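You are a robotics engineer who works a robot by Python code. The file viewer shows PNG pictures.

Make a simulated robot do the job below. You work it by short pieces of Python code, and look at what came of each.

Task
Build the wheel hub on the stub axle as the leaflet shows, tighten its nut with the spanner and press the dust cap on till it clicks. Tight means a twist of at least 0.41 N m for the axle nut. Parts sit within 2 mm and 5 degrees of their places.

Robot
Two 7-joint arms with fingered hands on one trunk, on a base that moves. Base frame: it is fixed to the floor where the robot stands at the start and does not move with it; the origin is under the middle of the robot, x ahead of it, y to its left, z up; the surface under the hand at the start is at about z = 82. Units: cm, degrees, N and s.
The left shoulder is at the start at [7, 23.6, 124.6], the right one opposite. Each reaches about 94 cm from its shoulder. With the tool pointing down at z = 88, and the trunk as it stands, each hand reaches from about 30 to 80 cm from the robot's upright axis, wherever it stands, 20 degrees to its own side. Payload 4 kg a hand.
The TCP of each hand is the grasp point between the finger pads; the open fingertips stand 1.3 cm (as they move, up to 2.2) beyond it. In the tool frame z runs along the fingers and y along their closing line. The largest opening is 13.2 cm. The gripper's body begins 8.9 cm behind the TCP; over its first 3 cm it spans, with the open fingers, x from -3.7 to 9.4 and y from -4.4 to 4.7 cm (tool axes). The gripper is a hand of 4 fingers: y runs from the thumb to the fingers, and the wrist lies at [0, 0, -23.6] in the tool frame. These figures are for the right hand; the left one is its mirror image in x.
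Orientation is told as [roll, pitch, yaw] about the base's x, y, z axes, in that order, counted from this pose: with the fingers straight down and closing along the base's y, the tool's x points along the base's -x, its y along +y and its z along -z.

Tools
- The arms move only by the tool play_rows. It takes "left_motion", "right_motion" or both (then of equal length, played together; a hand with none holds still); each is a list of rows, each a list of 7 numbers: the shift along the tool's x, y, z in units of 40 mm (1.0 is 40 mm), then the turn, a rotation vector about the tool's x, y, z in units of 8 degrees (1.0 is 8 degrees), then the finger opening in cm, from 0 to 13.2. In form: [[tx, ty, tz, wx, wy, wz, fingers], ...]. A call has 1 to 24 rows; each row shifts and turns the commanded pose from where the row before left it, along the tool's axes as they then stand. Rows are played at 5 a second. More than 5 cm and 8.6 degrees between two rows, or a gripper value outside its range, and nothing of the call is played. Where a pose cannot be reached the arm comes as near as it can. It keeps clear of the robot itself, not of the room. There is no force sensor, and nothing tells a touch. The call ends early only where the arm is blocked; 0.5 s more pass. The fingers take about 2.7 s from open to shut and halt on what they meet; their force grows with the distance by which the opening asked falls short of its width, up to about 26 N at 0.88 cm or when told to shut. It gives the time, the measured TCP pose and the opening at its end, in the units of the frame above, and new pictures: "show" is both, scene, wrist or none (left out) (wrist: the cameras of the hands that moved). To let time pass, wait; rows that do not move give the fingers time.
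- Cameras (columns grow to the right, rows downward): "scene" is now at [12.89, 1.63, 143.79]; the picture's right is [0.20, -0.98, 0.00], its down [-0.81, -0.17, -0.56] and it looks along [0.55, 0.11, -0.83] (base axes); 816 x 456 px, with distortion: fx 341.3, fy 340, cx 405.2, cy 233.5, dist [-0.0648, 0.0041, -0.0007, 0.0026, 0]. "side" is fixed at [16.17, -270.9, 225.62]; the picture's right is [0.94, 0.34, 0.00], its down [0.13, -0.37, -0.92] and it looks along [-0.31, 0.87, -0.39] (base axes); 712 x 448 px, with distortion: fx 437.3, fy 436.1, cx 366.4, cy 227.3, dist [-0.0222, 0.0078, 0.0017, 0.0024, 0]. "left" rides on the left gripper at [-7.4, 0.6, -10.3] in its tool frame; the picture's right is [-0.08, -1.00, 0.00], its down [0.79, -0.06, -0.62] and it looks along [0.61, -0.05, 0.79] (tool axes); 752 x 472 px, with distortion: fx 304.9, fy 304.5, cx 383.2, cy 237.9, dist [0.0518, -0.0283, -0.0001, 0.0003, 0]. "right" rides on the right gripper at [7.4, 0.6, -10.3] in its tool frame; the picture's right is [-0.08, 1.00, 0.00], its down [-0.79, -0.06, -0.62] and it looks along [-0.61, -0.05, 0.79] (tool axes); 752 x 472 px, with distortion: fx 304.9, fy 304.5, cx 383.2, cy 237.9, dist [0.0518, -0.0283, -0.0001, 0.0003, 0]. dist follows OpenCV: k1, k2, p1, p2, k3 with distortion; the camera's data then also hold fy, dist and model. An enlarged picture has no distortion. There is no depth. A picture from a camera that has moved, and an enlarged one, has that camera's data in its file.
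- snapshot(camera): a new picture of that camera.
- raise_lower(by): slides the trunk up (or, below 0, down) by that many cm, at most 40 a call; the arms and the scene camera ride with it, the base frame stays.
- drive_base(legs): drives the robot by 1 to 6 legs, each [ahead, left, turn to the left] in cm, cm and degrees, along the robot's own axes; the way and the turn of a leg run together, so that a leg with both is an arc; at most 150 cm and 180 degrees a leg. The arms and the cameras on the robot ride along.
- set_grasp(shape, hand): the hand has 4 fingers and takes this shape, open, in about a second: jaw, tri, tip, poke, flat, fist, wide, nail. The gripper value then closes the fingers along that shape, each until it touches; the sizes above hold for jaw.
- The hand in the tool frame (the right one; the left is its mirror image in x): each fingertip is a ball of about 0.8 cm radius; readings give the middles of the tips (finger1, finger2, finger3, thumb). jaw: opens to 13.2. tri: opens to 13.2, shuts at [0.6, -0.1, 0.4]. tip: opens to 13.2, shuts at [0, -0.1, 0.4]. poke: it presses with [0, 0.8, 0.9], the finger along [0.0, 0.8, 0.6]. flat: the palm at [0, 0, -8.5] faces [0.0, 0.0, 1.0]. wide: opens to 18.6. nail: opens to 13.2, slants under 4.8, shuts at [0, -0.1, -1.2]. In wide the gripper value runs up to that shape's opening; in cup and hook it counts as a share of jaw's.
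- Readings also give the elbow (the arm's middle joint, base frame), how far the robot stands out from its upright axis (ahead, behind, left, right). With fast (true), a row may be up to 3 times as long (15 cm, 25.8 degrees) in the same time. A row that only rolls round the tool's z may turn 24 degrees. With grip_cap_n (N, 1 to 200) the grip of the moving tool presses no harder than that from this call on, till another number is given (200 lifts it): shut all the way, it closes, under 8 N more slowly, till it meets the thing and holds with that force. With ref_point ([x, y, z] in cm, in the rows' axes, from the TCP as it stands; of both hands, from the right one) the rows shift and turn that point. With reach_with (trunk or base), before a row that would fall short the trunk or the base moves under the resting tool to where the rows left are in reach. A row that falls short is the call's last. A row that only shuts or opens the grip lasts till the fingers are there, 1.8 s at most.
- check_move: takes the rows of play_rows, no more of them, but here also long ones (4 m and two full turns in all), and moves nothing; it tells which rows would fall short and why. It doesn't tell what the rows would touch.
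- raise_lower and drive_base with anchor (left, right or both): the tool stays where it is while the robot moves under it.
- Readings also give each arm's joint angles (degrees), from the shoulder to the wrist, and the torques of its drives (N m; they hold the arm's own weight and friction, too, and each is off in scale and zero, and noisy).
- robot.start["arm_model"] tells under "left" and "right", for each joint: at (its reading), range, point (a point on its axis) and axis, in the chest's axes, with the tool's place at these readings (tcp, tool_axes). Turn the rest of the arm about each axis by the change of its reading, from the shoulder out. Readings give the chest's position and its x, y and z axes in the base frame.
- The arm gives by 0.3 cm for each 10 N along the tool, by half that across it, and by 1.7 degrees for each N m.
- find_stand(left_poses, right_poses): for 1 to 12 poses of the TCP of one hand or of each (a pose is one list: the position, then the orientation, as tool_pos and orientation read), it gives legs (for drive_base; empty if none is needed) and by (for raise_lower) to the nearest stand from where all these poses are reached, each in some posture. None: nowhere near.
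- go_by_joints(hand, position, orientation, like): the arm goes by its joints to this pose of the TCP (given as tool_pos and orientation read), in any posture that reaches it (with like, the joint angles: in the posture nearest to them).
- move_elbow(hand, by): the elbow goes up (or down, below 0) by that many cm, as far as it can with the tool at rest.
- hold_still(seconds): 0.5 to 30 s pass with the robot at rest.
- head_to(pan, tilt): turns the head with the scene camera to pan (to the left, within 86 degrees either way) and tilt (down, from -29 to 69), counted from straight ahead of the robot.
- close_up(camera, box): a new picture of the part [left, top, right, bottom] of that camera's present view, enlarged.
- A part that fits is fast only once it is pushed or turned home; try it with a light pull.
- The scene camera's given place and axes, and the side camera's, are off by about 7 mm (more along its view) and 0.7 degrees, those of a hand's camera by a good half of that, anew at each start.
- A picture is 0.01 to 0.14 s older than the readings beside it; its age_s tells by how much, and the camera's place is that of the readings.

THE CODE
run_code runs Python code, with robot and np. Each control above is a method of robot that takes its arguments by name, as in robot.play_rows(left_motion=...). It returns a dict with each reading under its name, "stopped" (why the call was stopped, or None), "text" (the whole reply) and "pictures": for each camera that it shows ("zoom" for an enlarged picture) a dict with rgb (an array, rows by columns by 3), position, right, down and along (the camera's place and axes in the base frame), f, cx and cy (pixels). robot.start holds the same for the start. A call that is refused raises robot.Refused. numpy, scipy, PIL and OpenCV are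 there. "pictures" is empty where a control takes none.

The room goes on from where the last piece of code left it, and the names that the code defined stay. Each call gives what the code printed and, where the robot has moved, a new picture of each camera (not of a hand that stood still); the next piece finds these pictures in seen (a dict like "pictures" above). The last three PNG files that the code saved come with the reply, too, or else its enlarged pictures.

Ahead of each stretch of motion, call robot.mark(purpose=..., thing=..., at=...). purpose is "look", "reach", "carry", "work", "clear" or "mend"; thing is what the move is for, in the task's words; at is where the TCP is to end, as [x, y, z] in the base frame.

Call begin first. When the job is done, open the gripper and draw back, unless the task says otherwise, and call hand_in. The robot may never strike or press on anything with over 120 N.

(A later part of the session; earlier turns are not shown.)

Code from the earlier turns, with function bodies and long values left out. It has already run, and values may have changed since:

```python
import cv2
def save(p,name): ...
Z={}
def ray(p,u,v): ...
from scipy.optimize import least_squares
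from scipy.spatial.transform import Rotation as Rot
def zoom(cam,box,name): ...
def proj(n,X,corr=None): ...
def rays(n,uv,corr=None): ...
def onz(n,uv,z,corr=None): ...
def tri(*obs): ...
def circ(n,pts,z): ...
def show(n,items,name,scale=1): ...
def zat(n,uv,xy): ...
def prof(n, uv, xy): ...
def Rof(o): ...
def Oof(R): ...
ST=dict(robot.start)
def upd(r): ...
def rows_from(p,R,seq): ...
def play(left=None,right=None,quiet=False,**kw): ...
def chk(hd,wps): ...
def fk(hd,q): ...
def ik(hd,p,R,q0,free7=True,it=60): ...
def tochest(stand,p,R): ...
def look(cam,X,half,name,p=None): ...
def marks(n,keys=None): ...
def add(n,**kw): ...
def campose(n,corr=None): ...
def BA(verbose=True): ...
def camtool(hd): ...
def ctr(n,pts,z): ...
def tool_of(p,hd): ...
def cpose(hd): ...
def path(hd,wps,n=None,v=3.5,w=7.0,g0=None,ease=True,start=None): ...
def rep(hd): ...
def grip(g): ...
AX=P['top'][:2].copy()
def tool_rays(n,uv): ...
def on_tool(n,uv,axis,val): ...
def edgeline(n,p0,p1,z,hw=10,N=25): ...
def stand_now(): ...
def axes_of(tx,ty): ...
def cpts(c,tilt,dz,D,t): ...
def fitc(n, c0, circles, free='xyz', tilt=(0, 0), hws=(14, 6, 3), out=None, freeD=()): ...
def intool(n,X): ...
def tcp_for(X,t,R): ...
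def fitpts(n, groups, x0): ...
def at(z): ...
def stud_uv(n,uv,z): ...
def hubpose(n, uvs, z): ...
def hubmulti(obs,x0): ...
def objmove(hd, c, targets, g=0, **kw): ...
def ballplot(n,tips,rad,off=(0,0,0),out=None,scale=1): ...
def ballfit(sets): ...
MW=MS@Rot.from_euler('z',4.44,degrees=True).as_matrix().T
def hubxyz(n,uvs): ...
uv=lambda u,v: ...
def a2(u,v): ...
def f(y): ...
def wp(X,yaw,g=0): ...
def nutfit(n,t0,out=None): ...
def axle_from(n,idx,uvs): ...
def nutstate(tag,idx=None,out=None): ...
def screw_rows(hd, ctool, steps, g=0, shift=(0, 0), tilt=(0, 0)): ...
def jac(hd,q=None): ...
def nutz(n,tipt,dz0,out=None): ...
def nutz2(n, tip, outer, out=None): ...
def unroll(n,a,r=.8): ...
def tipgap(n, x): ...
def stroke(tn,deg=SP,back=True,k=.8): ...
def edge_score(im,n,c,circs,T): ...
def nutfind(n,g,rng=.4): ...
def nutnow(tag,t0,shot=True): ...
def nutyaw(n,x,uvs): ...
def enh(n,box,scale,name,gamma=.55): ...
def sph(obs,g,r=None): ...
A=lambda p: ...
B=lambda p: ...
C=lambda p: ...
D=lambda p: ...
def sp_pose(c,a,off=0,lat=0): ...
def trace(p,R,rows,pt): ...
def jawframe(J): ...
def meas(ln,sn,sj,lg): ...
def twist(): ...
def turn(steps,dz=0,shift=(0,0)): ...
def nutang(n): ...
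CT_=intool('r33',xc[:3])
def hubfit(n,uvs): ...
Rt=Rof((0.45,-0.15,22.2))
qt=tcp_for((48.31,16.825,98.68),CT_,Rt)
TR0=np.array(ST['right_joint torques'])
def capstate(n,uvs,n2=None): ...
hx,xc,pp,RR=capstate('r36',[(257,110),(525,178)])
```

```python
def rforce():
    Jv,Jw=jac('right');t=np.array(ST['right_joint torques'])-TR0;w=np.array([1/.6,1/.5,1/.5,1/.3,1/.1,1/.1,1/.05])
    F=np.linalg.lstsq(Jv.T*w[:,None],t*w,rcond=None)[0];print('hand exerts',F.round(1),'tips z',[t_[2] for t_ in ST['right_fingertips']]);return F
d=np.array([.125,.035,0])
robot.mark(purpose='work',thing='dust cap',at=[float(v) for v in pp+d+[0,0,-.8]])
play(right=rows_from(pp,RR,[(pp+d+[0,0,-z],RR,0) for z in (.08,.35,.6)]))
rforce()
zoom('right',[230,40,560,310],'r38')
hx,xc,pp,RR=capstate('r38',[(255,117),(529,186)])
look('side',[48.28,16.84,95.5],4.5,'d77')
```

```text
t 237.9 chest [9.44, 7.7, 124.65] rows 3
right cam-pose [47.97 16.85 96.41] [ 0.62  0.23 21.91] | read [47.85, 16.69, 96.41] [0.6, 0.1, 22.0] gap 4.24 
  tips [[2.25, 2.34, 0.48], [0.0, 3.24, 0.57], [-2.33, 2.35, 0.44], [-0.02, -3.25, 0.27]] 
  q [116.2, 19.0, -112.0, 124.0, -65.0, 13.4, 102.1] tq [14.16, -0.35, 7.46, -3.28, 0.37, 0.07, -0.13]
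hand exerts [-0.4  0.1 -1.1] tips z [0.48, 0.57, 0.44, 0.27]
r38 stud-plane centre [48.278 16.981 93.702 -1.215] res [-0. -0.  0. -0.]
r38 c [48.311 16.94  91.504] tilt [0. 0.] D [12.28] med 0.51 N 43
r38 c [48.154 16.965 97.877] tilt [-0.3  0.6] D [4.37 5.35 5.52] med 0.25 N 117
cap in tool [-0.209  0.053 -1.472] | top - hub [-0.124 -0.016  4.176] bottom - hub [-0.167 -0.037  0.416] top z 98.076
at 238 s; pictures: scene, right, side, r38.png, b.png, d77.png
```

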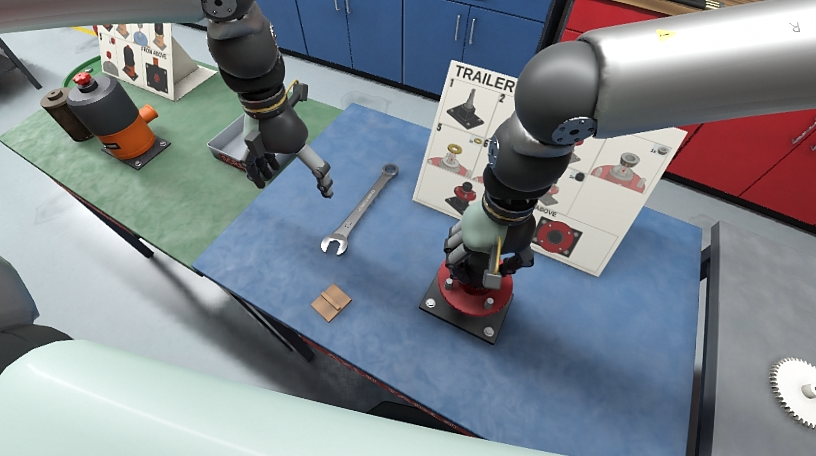

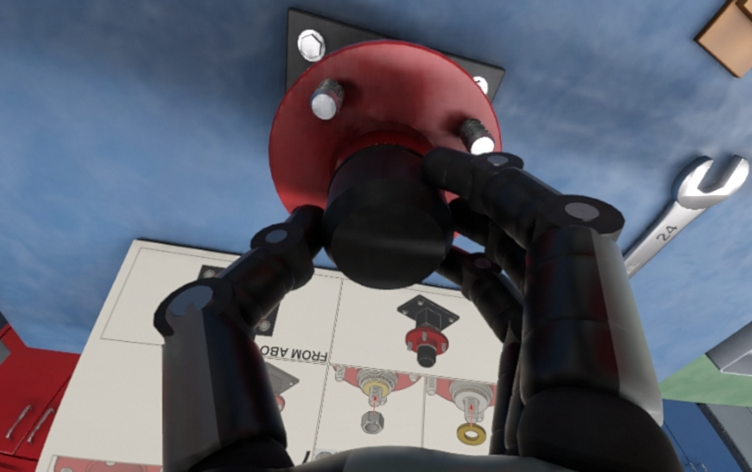

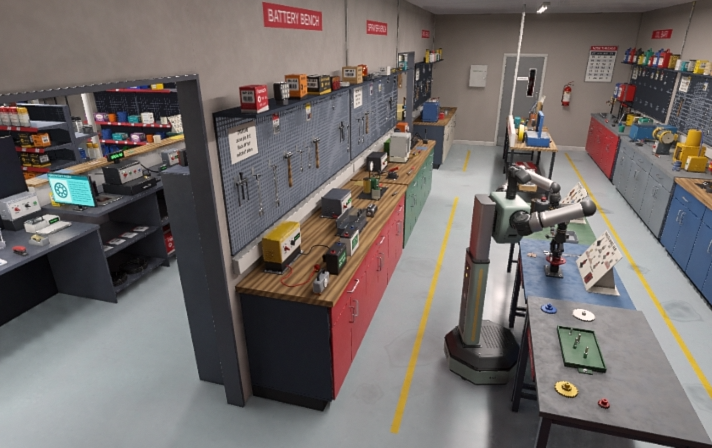

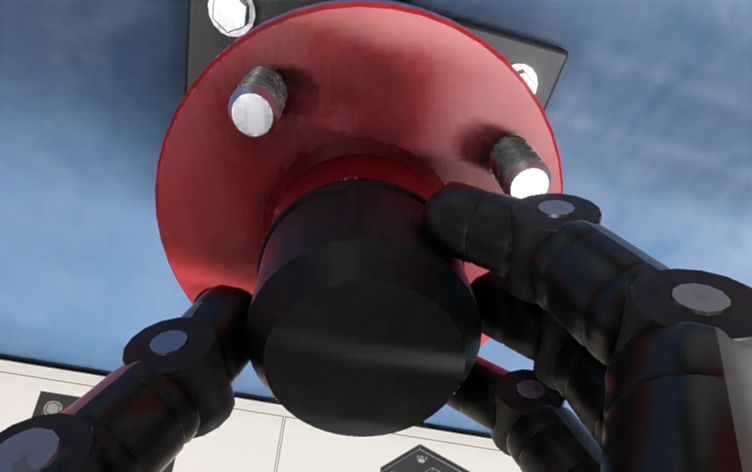

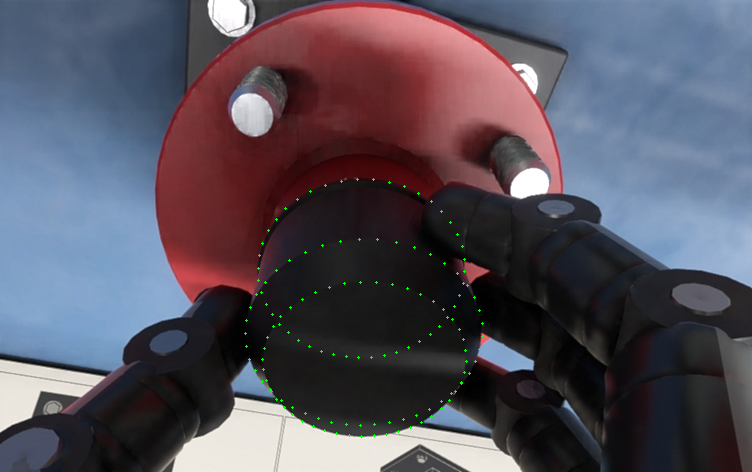

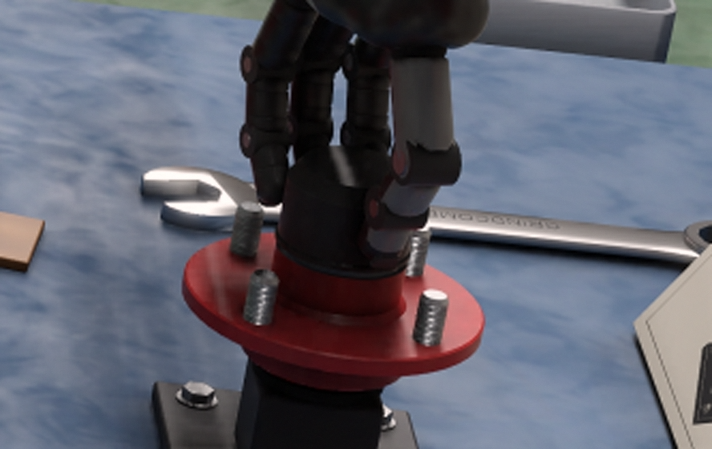

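```python
d=np.array([.12,.02,0])
play(right=rows_from(pp,RR,[(pp+d+[0,0,-z],RR,0) for z in (.05,.3,.6)]),grip_cap_n=200)
rforce()
zoom('right',[230,40,560,310],'r39')
hx,xc,pp,RR=capstate('r39',[(251,118),(530,187)])
look('side',[48.28,16.84,95.5],4.5,'d78')
```

```text
t 238.7 chest [9.29, 7.62, 124.7] rows 3
right cam-pose [48.15 16.73 96.32] [ 0.66  0.07 21.86] | read [47.87, 16.81, 96.26] [0.6, 0.0, 22.0] gap 4.23 
  tips [[2.34, 2.23, 0.53], [0.0, 3.24, 0.57], [-2.33, 2.34, 0.51], [-0.02, -3.25, 0.27]] 
  q [115.8, 18.9, -112.3, 123.7, -64.9, 12.9, 101.8] tq [13.01, -0.89, 6.09, -3.44, 0.63, -0.26, -0.23]
hand exerts [ 0.4  1.7 -6.8] tips z [0.53, 0.57, 0.51, 0.27]
r39 stud-plane centre [48.398 16.832 93.895 -1.363] res [-0.  0.  0. -0.]
r39 c [48.436 16.815 91.707] tilt [0. 0.] D [12.28] med 0.41 N 43
r39 c [48.342 16.83  97.86 ] tilt [-0.3  0.9] D [4.37 5.35 5.52] med 0.25 N 122
cap in tool [-0.209  0.04  -1.535] | top - hub [-5.600e-02 -1.000e-03  3.965e+00] bottom - hub [-0.116 -0.021  0.206] top z 97.865
at 239 s; pictures: scene, side, r39.png, b.png, d78.png
```

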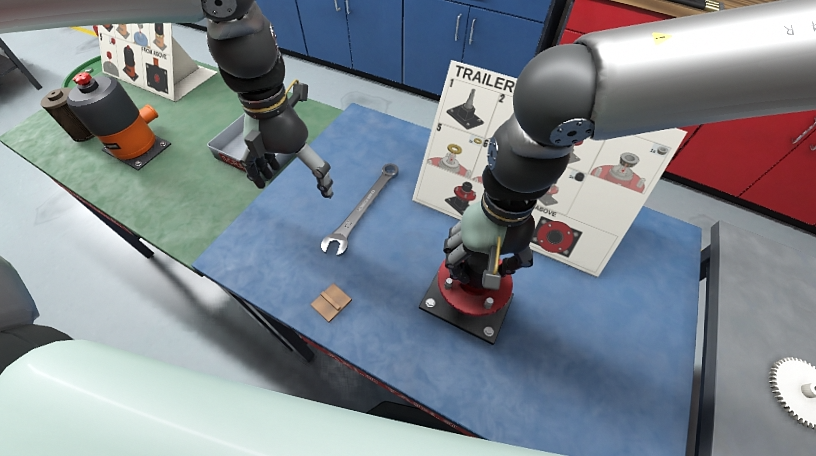

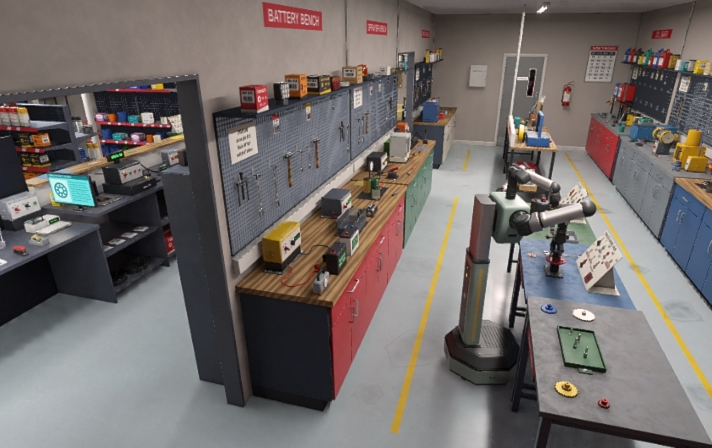

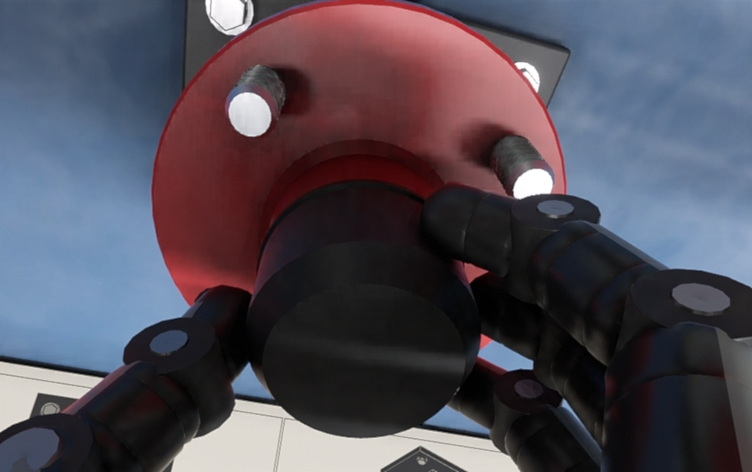

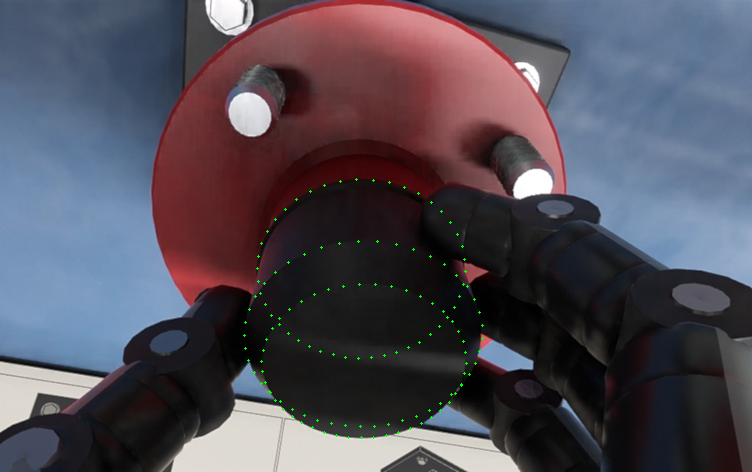

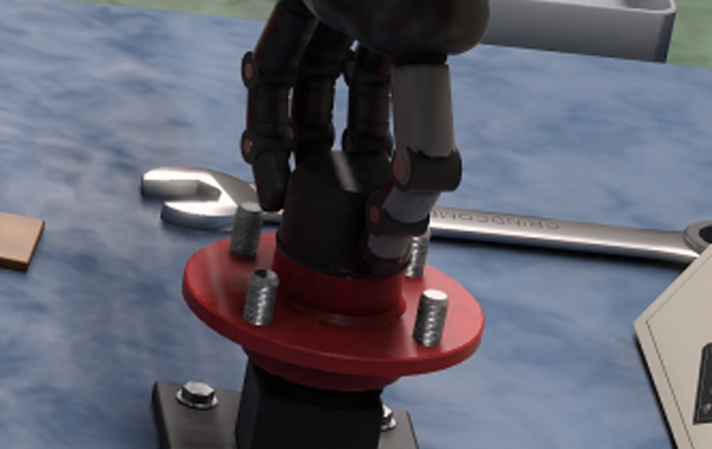

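```python
d=np.array([.04,0,0])
play(right=rows_from(pp,RR,[(pp+d+[0,0,-z],RR,0) for z in (.25,.5)]))
rforce()
zoom('right',[230,40,560,310],'r40')
hx,xc,pp,RR=capstate('r40',[(248,119),(533,189)])
look('side',[48.28,16.84,95.5],4.5,'d79')
```

```text
t 239.3 chest [9.13, 7.5, 124.6] rows 2
right cam-pose [47.99 16.79 96.11] [ 0.69  0.03 22.03] | read [48.0, 16.89, 96.07] [0.7, 0.1, 22.0] gap 4.26 
  tips [[2.34, 2.23, 0.53], [0.0, 3.19, 0.47], [-2.33, 2.34, 0.51], [-0.02, -3.25, 0.27]] 
  q [115.5, 18.9, -112.4, 123.6, -64.8, 12.6, 101.7] tq [9.79, -1.81, 3.94, -4.31, 0.87, -1.14, -0.17]
hand exerts [  3.1   4.7 -18.6] tips z [0.53, 0.47, 0.51, 0.27]
r40 stud-plane centre [48.263 16.906 93.836 -1.093] res [-0.  0.  0. -0.]
r40 c [48.298 16.879 91.65 ] tilt [0. 0.] D [12.28] med 0.38 N 43
r40 c [48.174 16.869 97.695] tilt [-0.   0.8] D [4.37 5.35 5.52] med 0.26 N 115
cap in tool [-0.198  0.024 -1.586] | top - hub [-0.089 -0.037  3.859] bottom - hub [-0.141 -0.039  0.099] top z 97.759
at 239 s; pictures: scene, side, r40.png, b.png, d79.png
```

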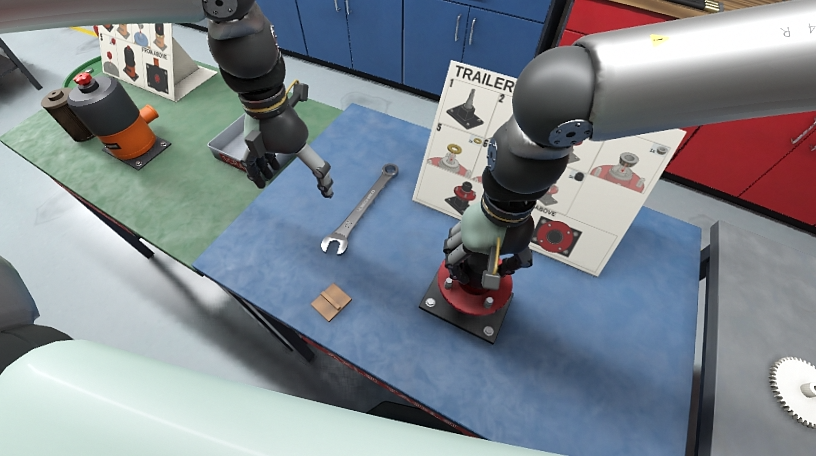

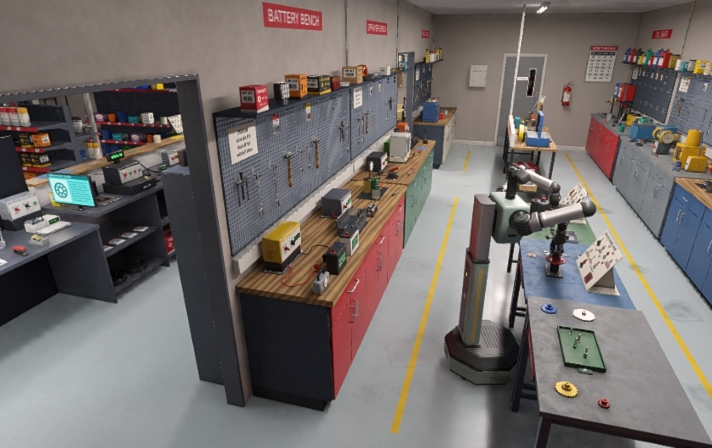

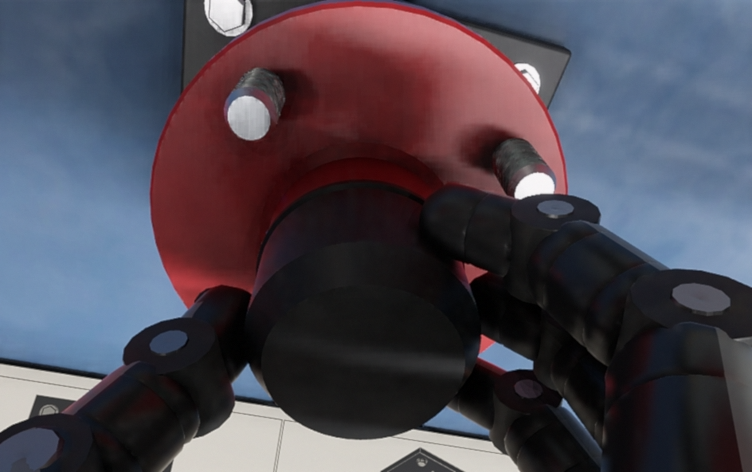

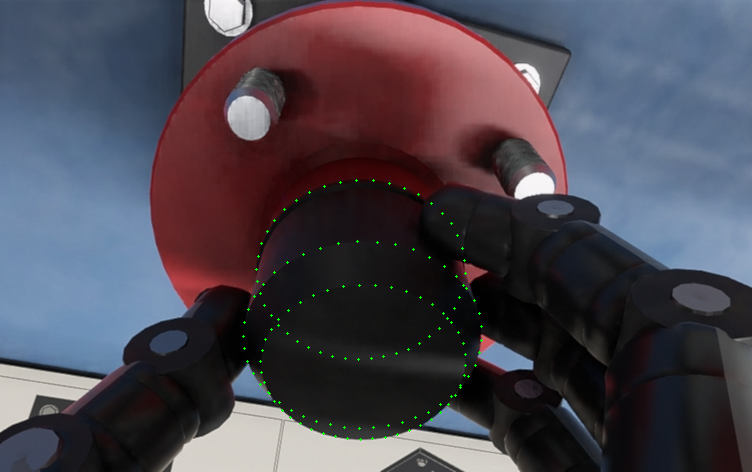

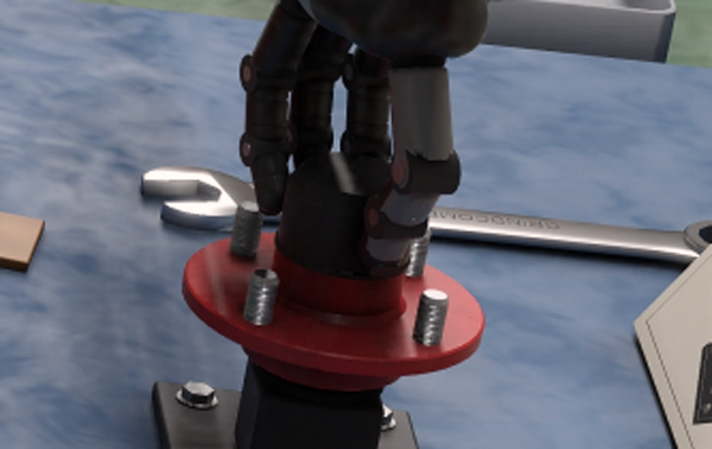

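```python
play(right=rows_from(pp,RR,[(pp+np.array([-.02,-.03,-z]),RR,0) for z in (.2,.42)]))
rforce()
zoom('right',[230,40,560,310],'r41')
hx,xc,pp,RR=capstate('r41',[(247,120),(535,190)])
look('side',[48.28,16.84,95.5],4.5,'d80')
```

```text
t 239.9 chest [9.14, 7.39, 124.68] rows 2
right cam-pose [48.19 16.88 96.08] [ 0.61 -0.17 21.89] | read [48.02, 16.76, 96.2] [0.6, 0.0, 22.0] gap 4.3 
  tips [[2.34, 2.21, 0.39], [0.0, 3.19, 0.47], [-2.35, 2.25, 0.46], [-0.01, -3.43, 0.28]] 
  q [115.3, 18.7, -112.4, 123.4, -64.9, 12.4, 101.7] tq [7.01, -2.67, 1.6, -3.62, 1.18, -1.28, -0.24]
hand exerts [  3.    5.9 -28.4] tips z [0.39, 0.47, 0.46, 0.28]
r41 stud-plane centre [48.477 16.956 93.88  -1.227] res [-0. -0.  0. -0.]
r41 c [48.51  16.919 91.69 ] tilt [0. 0.] D [12.28] med 0.42 N 43
r41 c [48.373 16.922 97.752] tilt [-0.1  0.8] D [4.37 5.35 5.52] med 0.27 N 113
cap in tool [-0.192 -0.015 -1.675] | top - hub [-0.104 -0.034  3.871] bottom - hub [-0.156 -0.037  0.112] top z 97.771
at 240 s; pictures: scene, side, r41.png, b.png, d80.png
```

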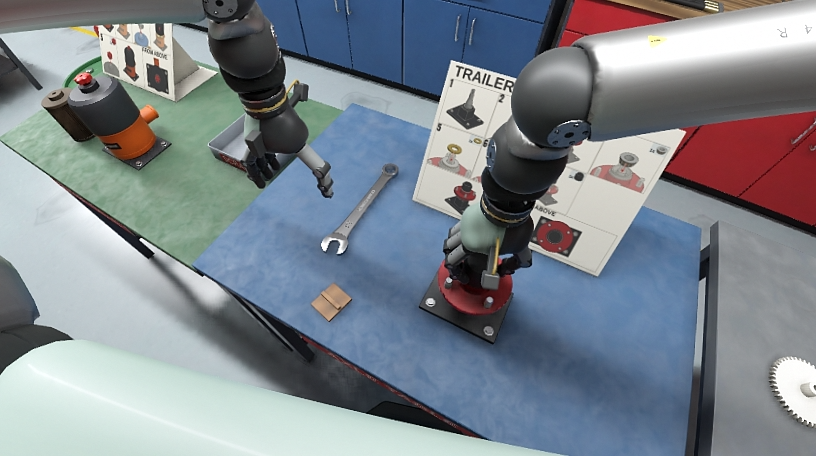

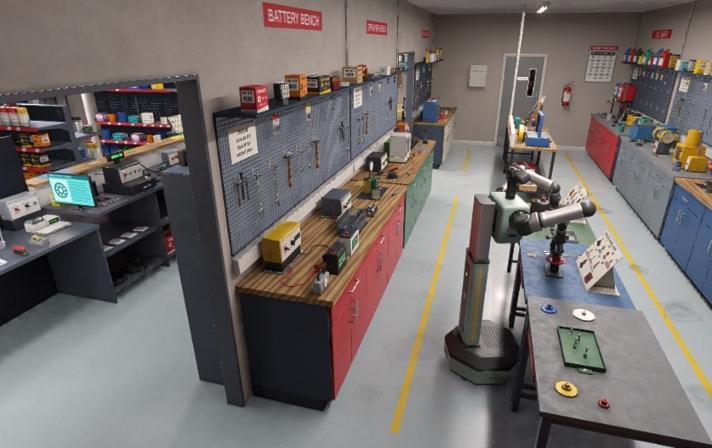

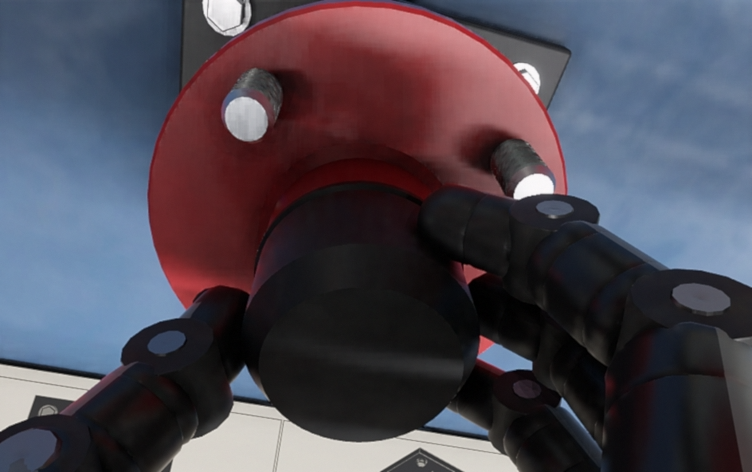

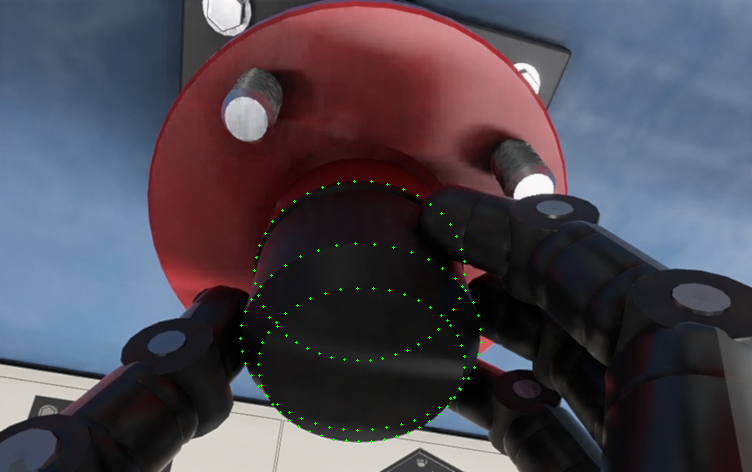

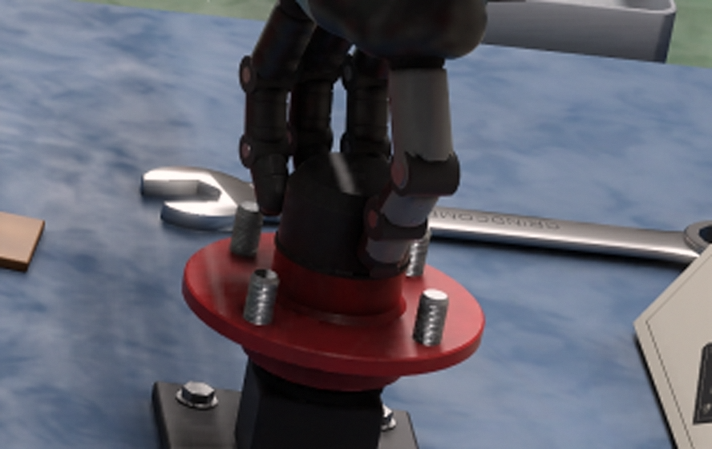

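```python
robot.mark(purpose='work',thing='dust cap',at=[float(v) for v in pp+[0,0,.45]])
play(right=rows_from(pp,RR,[(pp+np.array([-.02,-.04,z]),RR,0) for z in (.6,1.1,1.35,1.47)]))
rforce()
zoom('right',[230,40,560,310],'r42')
hx,xc,pp,RR=capstate('r42',[(250,117),(532,186)])
look('side',[48.28,16.84,95.5],4.5,'d81')
```

```text
t 241.0 chest [9.27, 7.69, 124.57] rows 4
right cam-pose [48.11 16.77 96.31] [ 0.76  0.33 21.88] | read [47.93, 16.74, 96.23] [0.7, 0.4, 22.0] gap 4.24 
  tips [[2.34, 2.21, 0.56], [-0.01, 3.34, 0.52], [-2.39, 2.29, 0.53], [-0.08, -3.35, 0.23]] 
  q [115.5, 19.2, -112.0, 123.8, -65.1, 13.0, 101.7] tq [17.46, 1.65, 9.0, -4.59, -0.19, -0.64, -0.21]
hand exerts [3.  0.1 6.2] tips z [0.56, 0.52, 0.53, 0.23]
r42 stud-plane centre [48.37  16.901 93.954 -1.264] res [-0. -0.  0.  0.]
r42 c [48.407 16.877 91.76 ] tilt [0. 0.] D [12.28] med 0.44 N 43
r42 c [48.274 16.859 97.826] tilt [0.1 0.8] D [4.37 5.35 5.52] med 0.25 N 116
cap in tool [-0.173  0.039 -1.515] | top - hub [-0.096 -0.042  3.872] bottom - hub [-0.151 -0.037  0.112] top z 97.772
at 241 s; pictures: scene, side, r42.png, b.png, d81.png
```

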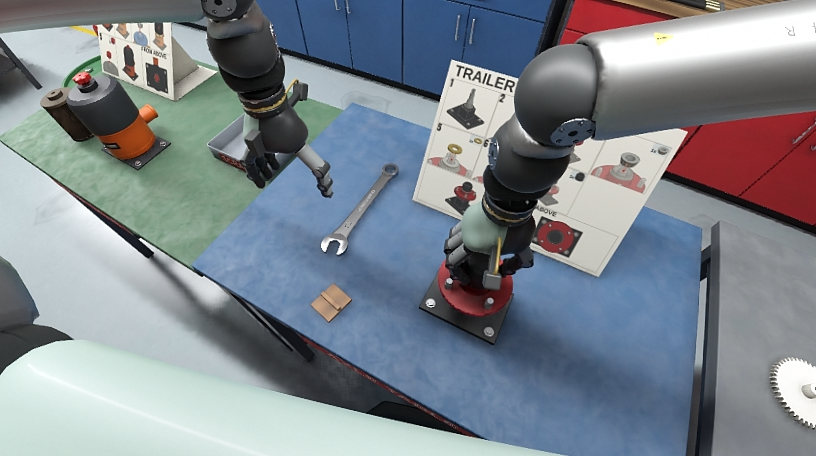

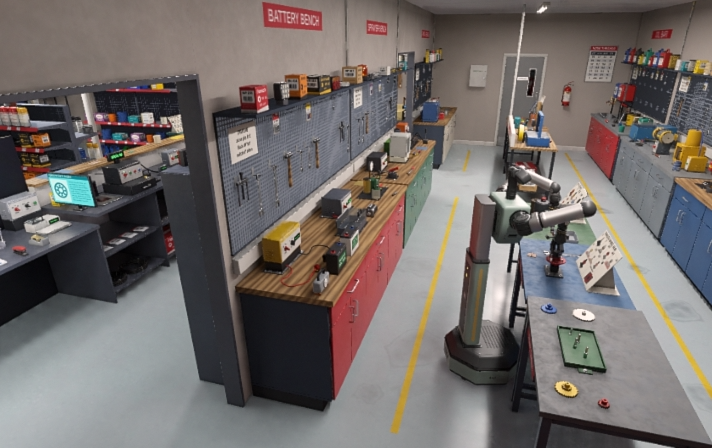

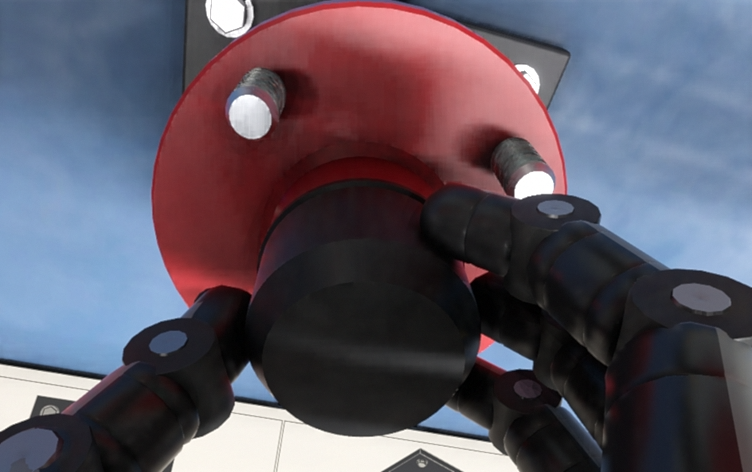

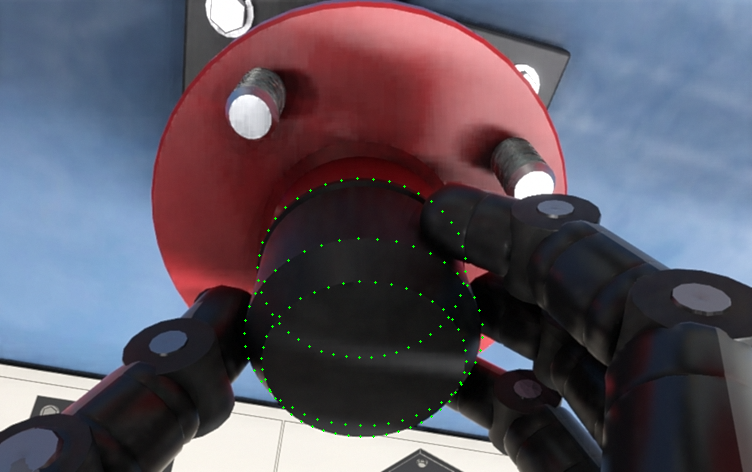

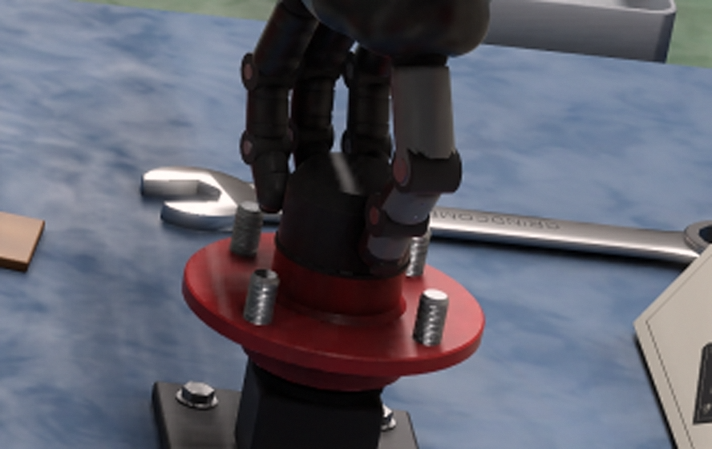

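```python
robot.mark(purpose='clear',thing='dust cap',at=[43.0,-6.0,105.0])
p1=pp+np.array([-.06,0,-.2])
r1=rows_from(pp,RR,[(p1,RR,0),(p1,RR,6.2),(p1+[0,0,.5],RR,6.8),(p1+[0,0,1.6],RR,7.4)])
o=Oof(RR)
r2=path('right',[((48,16.3,102),o,8.2),((45.5,6,105),(0,0,15),9.5),((43,-6,105),(0,0,8),10)],start=(p1+[0,0,1.6],RR),g0=7.4,v=3.5)
play(right=r1+r2)
look('scene',[48.3,16.8,93],8,'s82')
look('side',[48.28,16.84,91],11,'d82')
look('scene',[48.3,16.8,96],3.6,'s83')
```

```text
t 245.3 chest [9.48, 7.49, 124.63] rows 14
right cam-pose [ 45.24   5.06 105.07] [-0.36 -0.27 14.61] | read [45.19, 5.12, 105.02] [-0.3, 0.0, 14.6] gap 9.42 
  tips [[2.29, 5.56, 0.5], [-0.02, 5.59, 0.62], [-2.3, 5.6, 0.61], [-0.01, -5.66, 0.4]] 
  q [117.2, 40.7, -90.5, 144.2, -83.2, 25.8, 111.3] tq [10.9, -3.24, 5.84, -4.72, 0.3, 0.07, -0.14]
at 245 s; pictures: scene, right, side, s82.png, d82.png, s83.png
```

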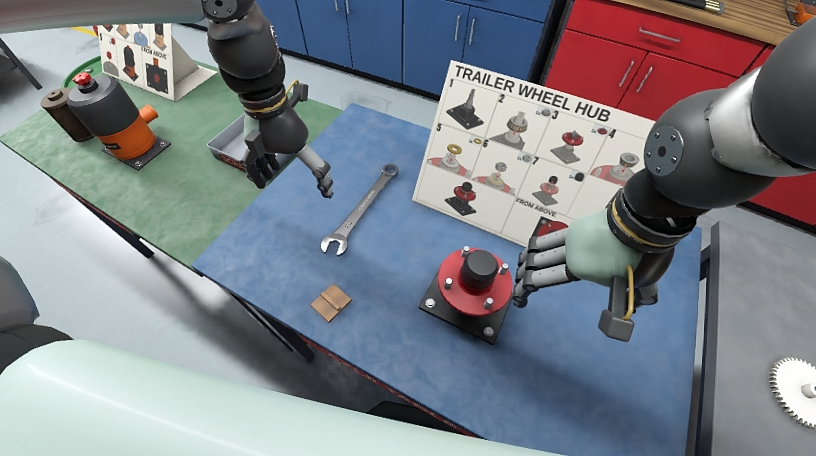

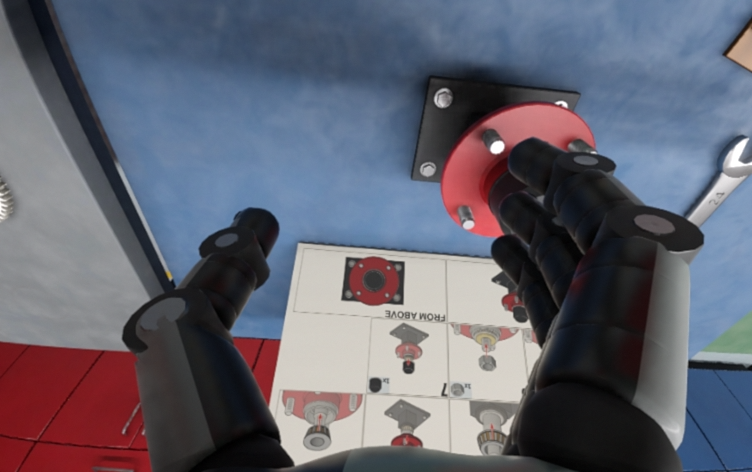

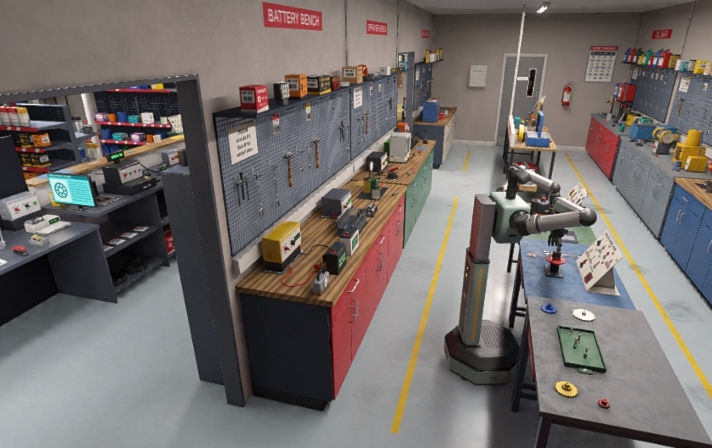

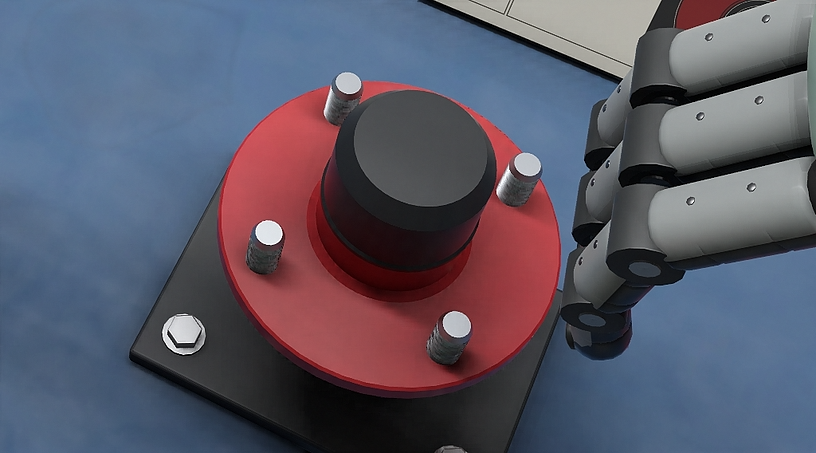

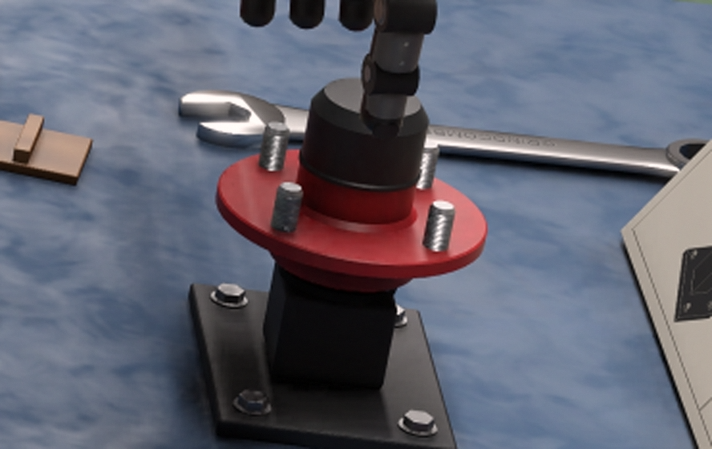

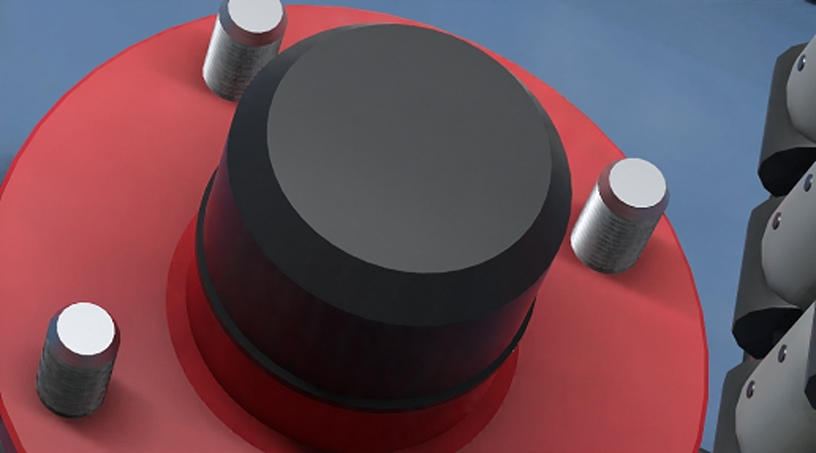

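```python
print(ST['text'][:500])
hx=hubfit('s82',[(348,84),(526,165),(268,233),(455,324)])
xc=fitc('s83',np.r_[hx[:2],97.77],[(0,4.37),(-.8,5.35,[(160,380)]),(-3.62,5.52,[(190,320)])],'xyzab',hws=(10,5,2),out='a.png')
print('cap - hub',(xc[:3]-hx[:3]).round(3))
look('scene',[56.5,46.5,82.5],12,'s84')
fitc('s84',np.array([44.8,45.6,82.75]),[(0,5.42,[(20,200)])],'xy',hws=(10,5,3));fitc('s84',np.array([68.45,47.4,83.25]),[(0,3.94,[(0,180)])],'xy',hws=(10,5,3),out='b.png')
look('scene',[34.3,38.5,82.5],4,'sG3')
print(robot.check_move(right_motion=path('right',[((51,-7,104),(0,0,12),10)]))['text'])
```

```text
time_s: 245.3
left_tool_pos: [43.83, 49.94, 100.23]
left_orientation: [-0.3, 0.1, 11.5]
left_finger_gap: 9.87
left_shape: jaw
left_fingertips: [[-2.26, 5.76, 0.57], [-0.03, 5.82, 0.55], [2.35, 5.83, 0.49], [-0.04, -5.89, 0.36]]
left_joint angles: [124.4, 49.3, -122.5, 115.9, -75.5, 17.3, -126.9]
left_joint torques: [16.24, -4.47, 9.04, -2.03, -0.03, -0.14, -0.01]
left_elbow: [18.06, 62.34, 137.18]
right_tool_pos: [45.19, 5.12, 105.02]
right_orientation: [-0.3, 0.0, 14.6]
right_finger_gap: 9.42
r
s82 stud-plane centre [48.372 16.881 93.829 -1.223] res [-0.  0.  0.  0. -0. -0.  0. -0.]
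s83 c [48.111 16.842 97.984] tilt [-0.1  0.1] D [4.37 5.35 5.52] med 0.17 N 170
cap - hub [-0.261 -0.039  4.155]
s84 c [44.745 45.853 82.75 ] tilt [0. 0.] D [5.42] med 0.24 N 45
s84 c [68.498 47.679 83.25 ] tilt [0. 0.] D [3.94] med 0.02 N 45
right hand would fall short: row 1, 2, 3 (row 1: joint 4, 5 at its end (1 is at the shoulder); short by 0.8 cm and 0.0 degrees; another posture of the arm reaches the last pose; with reach_with the robot looks for a place from which the rows are in reach)
right fingertips at the last pose, as now bent (base frame): [[47.8, -2.1, 103.5], [50.0, -1.6, 103.4], [52.3, -1.1, 103.4], [52.3, -12.7, 103.6]]
at 245 s; pictures: scene, side, s84.png, b.png, sG3.png
```

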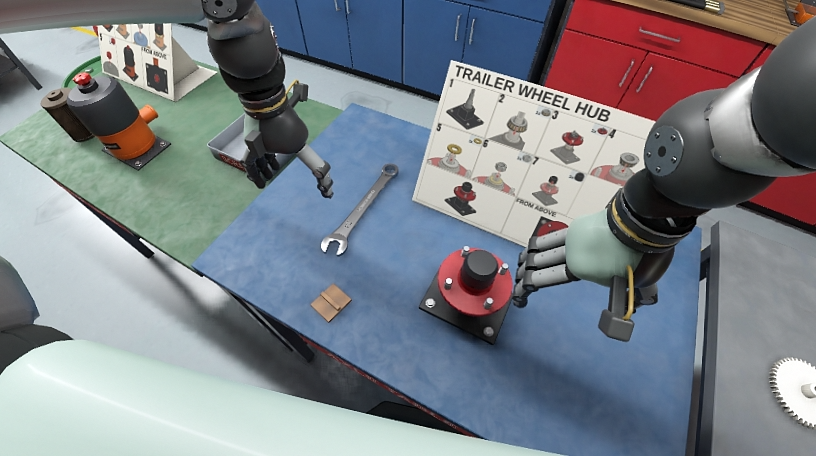

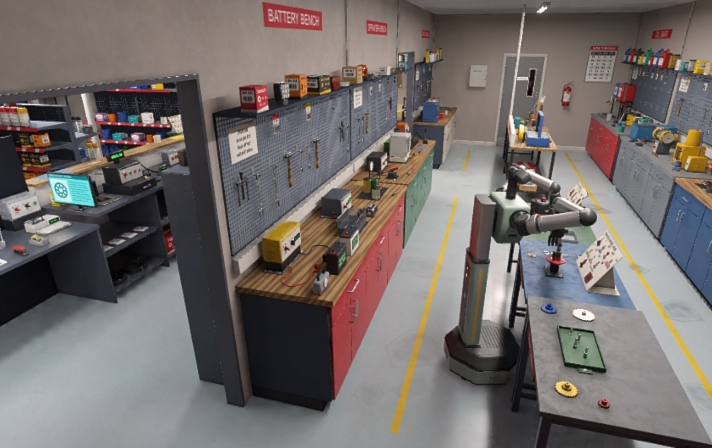

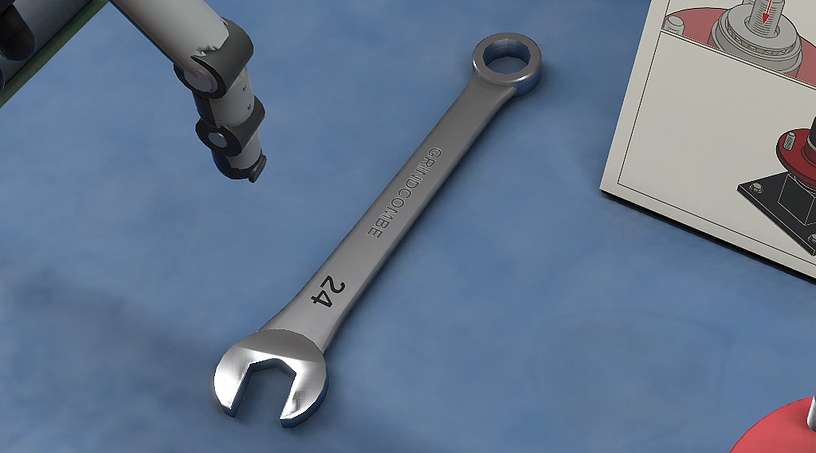

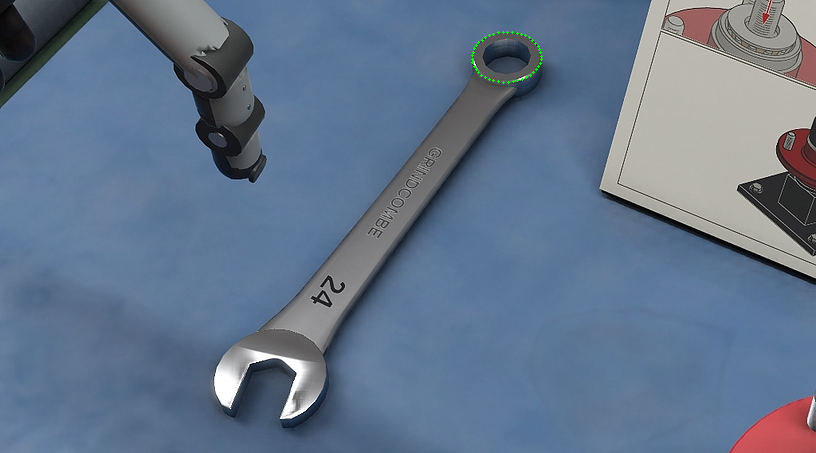

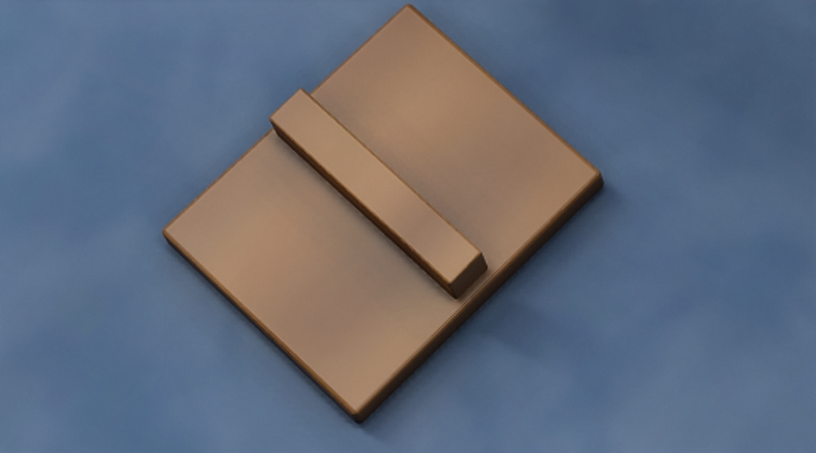

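```python
b0=Z['d80'];look('side',[48.28,16.84,95.5],4.5,'d85')
def g(n): return Z[n]['rgb'].astype(np.float32).mean(2)
for n in ('d77','d78','d79','d80','d81'):
    out=[]
    for (x0,y0,x1,y1) in [(275,235,345,285),(225,255,300,335)]:
        t=g('d85')[y0:y1,x0:x1];im=g(n)[y0-14:y1+14,x0-14:x1+14];m=cv2.matchTemplate(im,t,cv2.TM_CCOEFF_NORMED);j,i=np.unravel_index(m.argmax(),m.shape);out.append((int(i-14),int(j-14),round(float(m.max()),2)))
    print(n,'cap rim, stud shift px',out)
for z in (97.7,97.77,97.85):
    fitc('s83',np.r_[48.3,16.85,z],[(0,4.37)],'xy',hws=(8,4,2),freeD=(0,))
print('hub by studs at 93.9',np.mean([onz('s82',stud_uv('s82',u,93.9)[0],93.9) for u in [(348,84),(526,165),(268,233),(455,324)]],0).round(3))
rows=path('right',[((49,3.5,104.5),(0,0,14),10),((56,-5,104),(0,0,14),11)],v=3)
print(robot.check_move(right_motion=rows)['text'])
```

```text
d77 cap rim, stud shift px [(0, 2, 0.72), (14, 11, 0.41)]
d78 cap rim, stud shift px [(0, 0, 0.71), (14, 11, 0.4)]
d79 cap rim, stud shift px [(-1, 0, 0.79), (14, 11, 0.39)]
d80 cap rim, stud shift px [(-1, 0, 0.8), (14, 11, 0.4)]
d81 cap rim, stud shift px [(0, 0, 0.79), (14, 11, 0.39)]
s83 c [48.283 16.864 97.7  ] tilt [0. 0.] D [4.391] med 0.02 N 87
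s83 c [48.24  16.859 97.77 ] tilt [0. 0.] D [4.384] med 0.02 N 87
s83 c [48.193 16.853 97.85 ] tilt [0. 0.] D [4.376] med 0.11 N 87
hub by studs at 93.9 [48.332 16.876 93.9  ]
every row is in reach
right fingertips at the last pose, as now bent (base frame): [[52.6, -0.2, 103.6], [54.8, 0.4, 103.5], [57.0, 0.9, 103.5], [57.5, -10.6, 103.6]]
at 245 s; pictures: scene, side, d85.png
```

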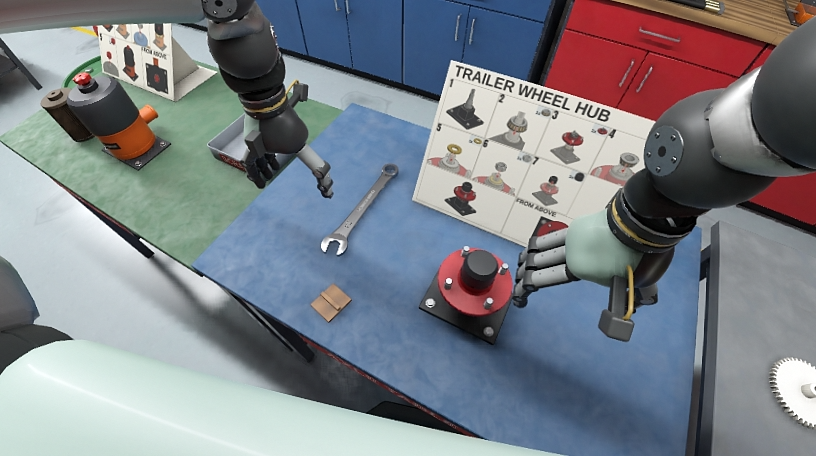

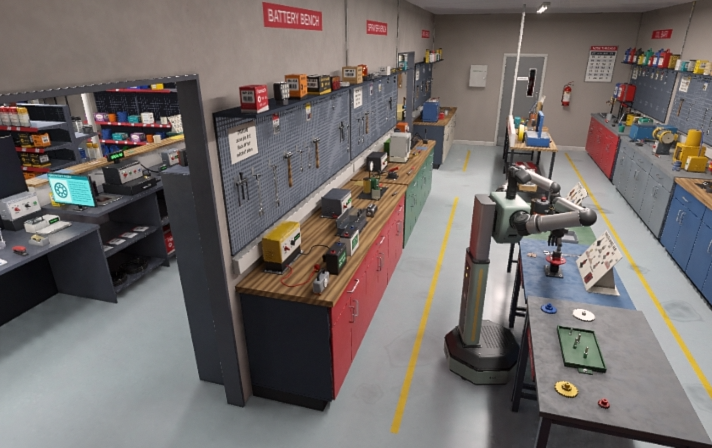

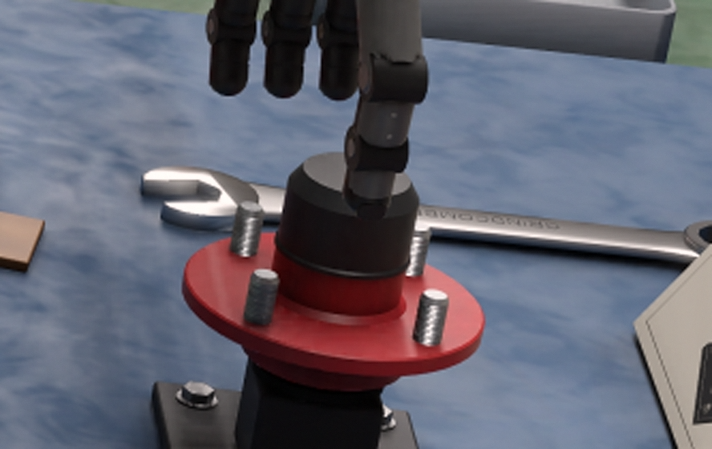

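```python
robot.mark(purpose='clear',thing='dust cap',at=[56.0,-5.0,104.0])
play(right=rows)
look('scene',[48.3,16.8,92],9,'s86')
look('side',[48.28,16.84,91],11,'d86')
```

```text
t 247.9 chest [9.44, 7.53, 124.57] rows 8
right cam-pose [ 55.97  -5.18 104.09] [ 0.29 -0.06 14.  ] | read [56.03, -5.31, 104.15] [0.2, 0.1, 14.1] gap 11.03 
  tips [[2.35, 6.29, 0.63], [-0.05, 6.26, 0.6], [-2.25, 6.28, 0.62], [-0.03, -6.48, 0.43]] 
  q [139.6, 57.6, -126.9, 133.2, -78.0, 22.5, 76.4] tq [10.59, -7.77, 7.29, -4.31, 0.17, 0.16, -0.16]
at 248 s; pictures: scene, right, side, s86.png, d86.png
```

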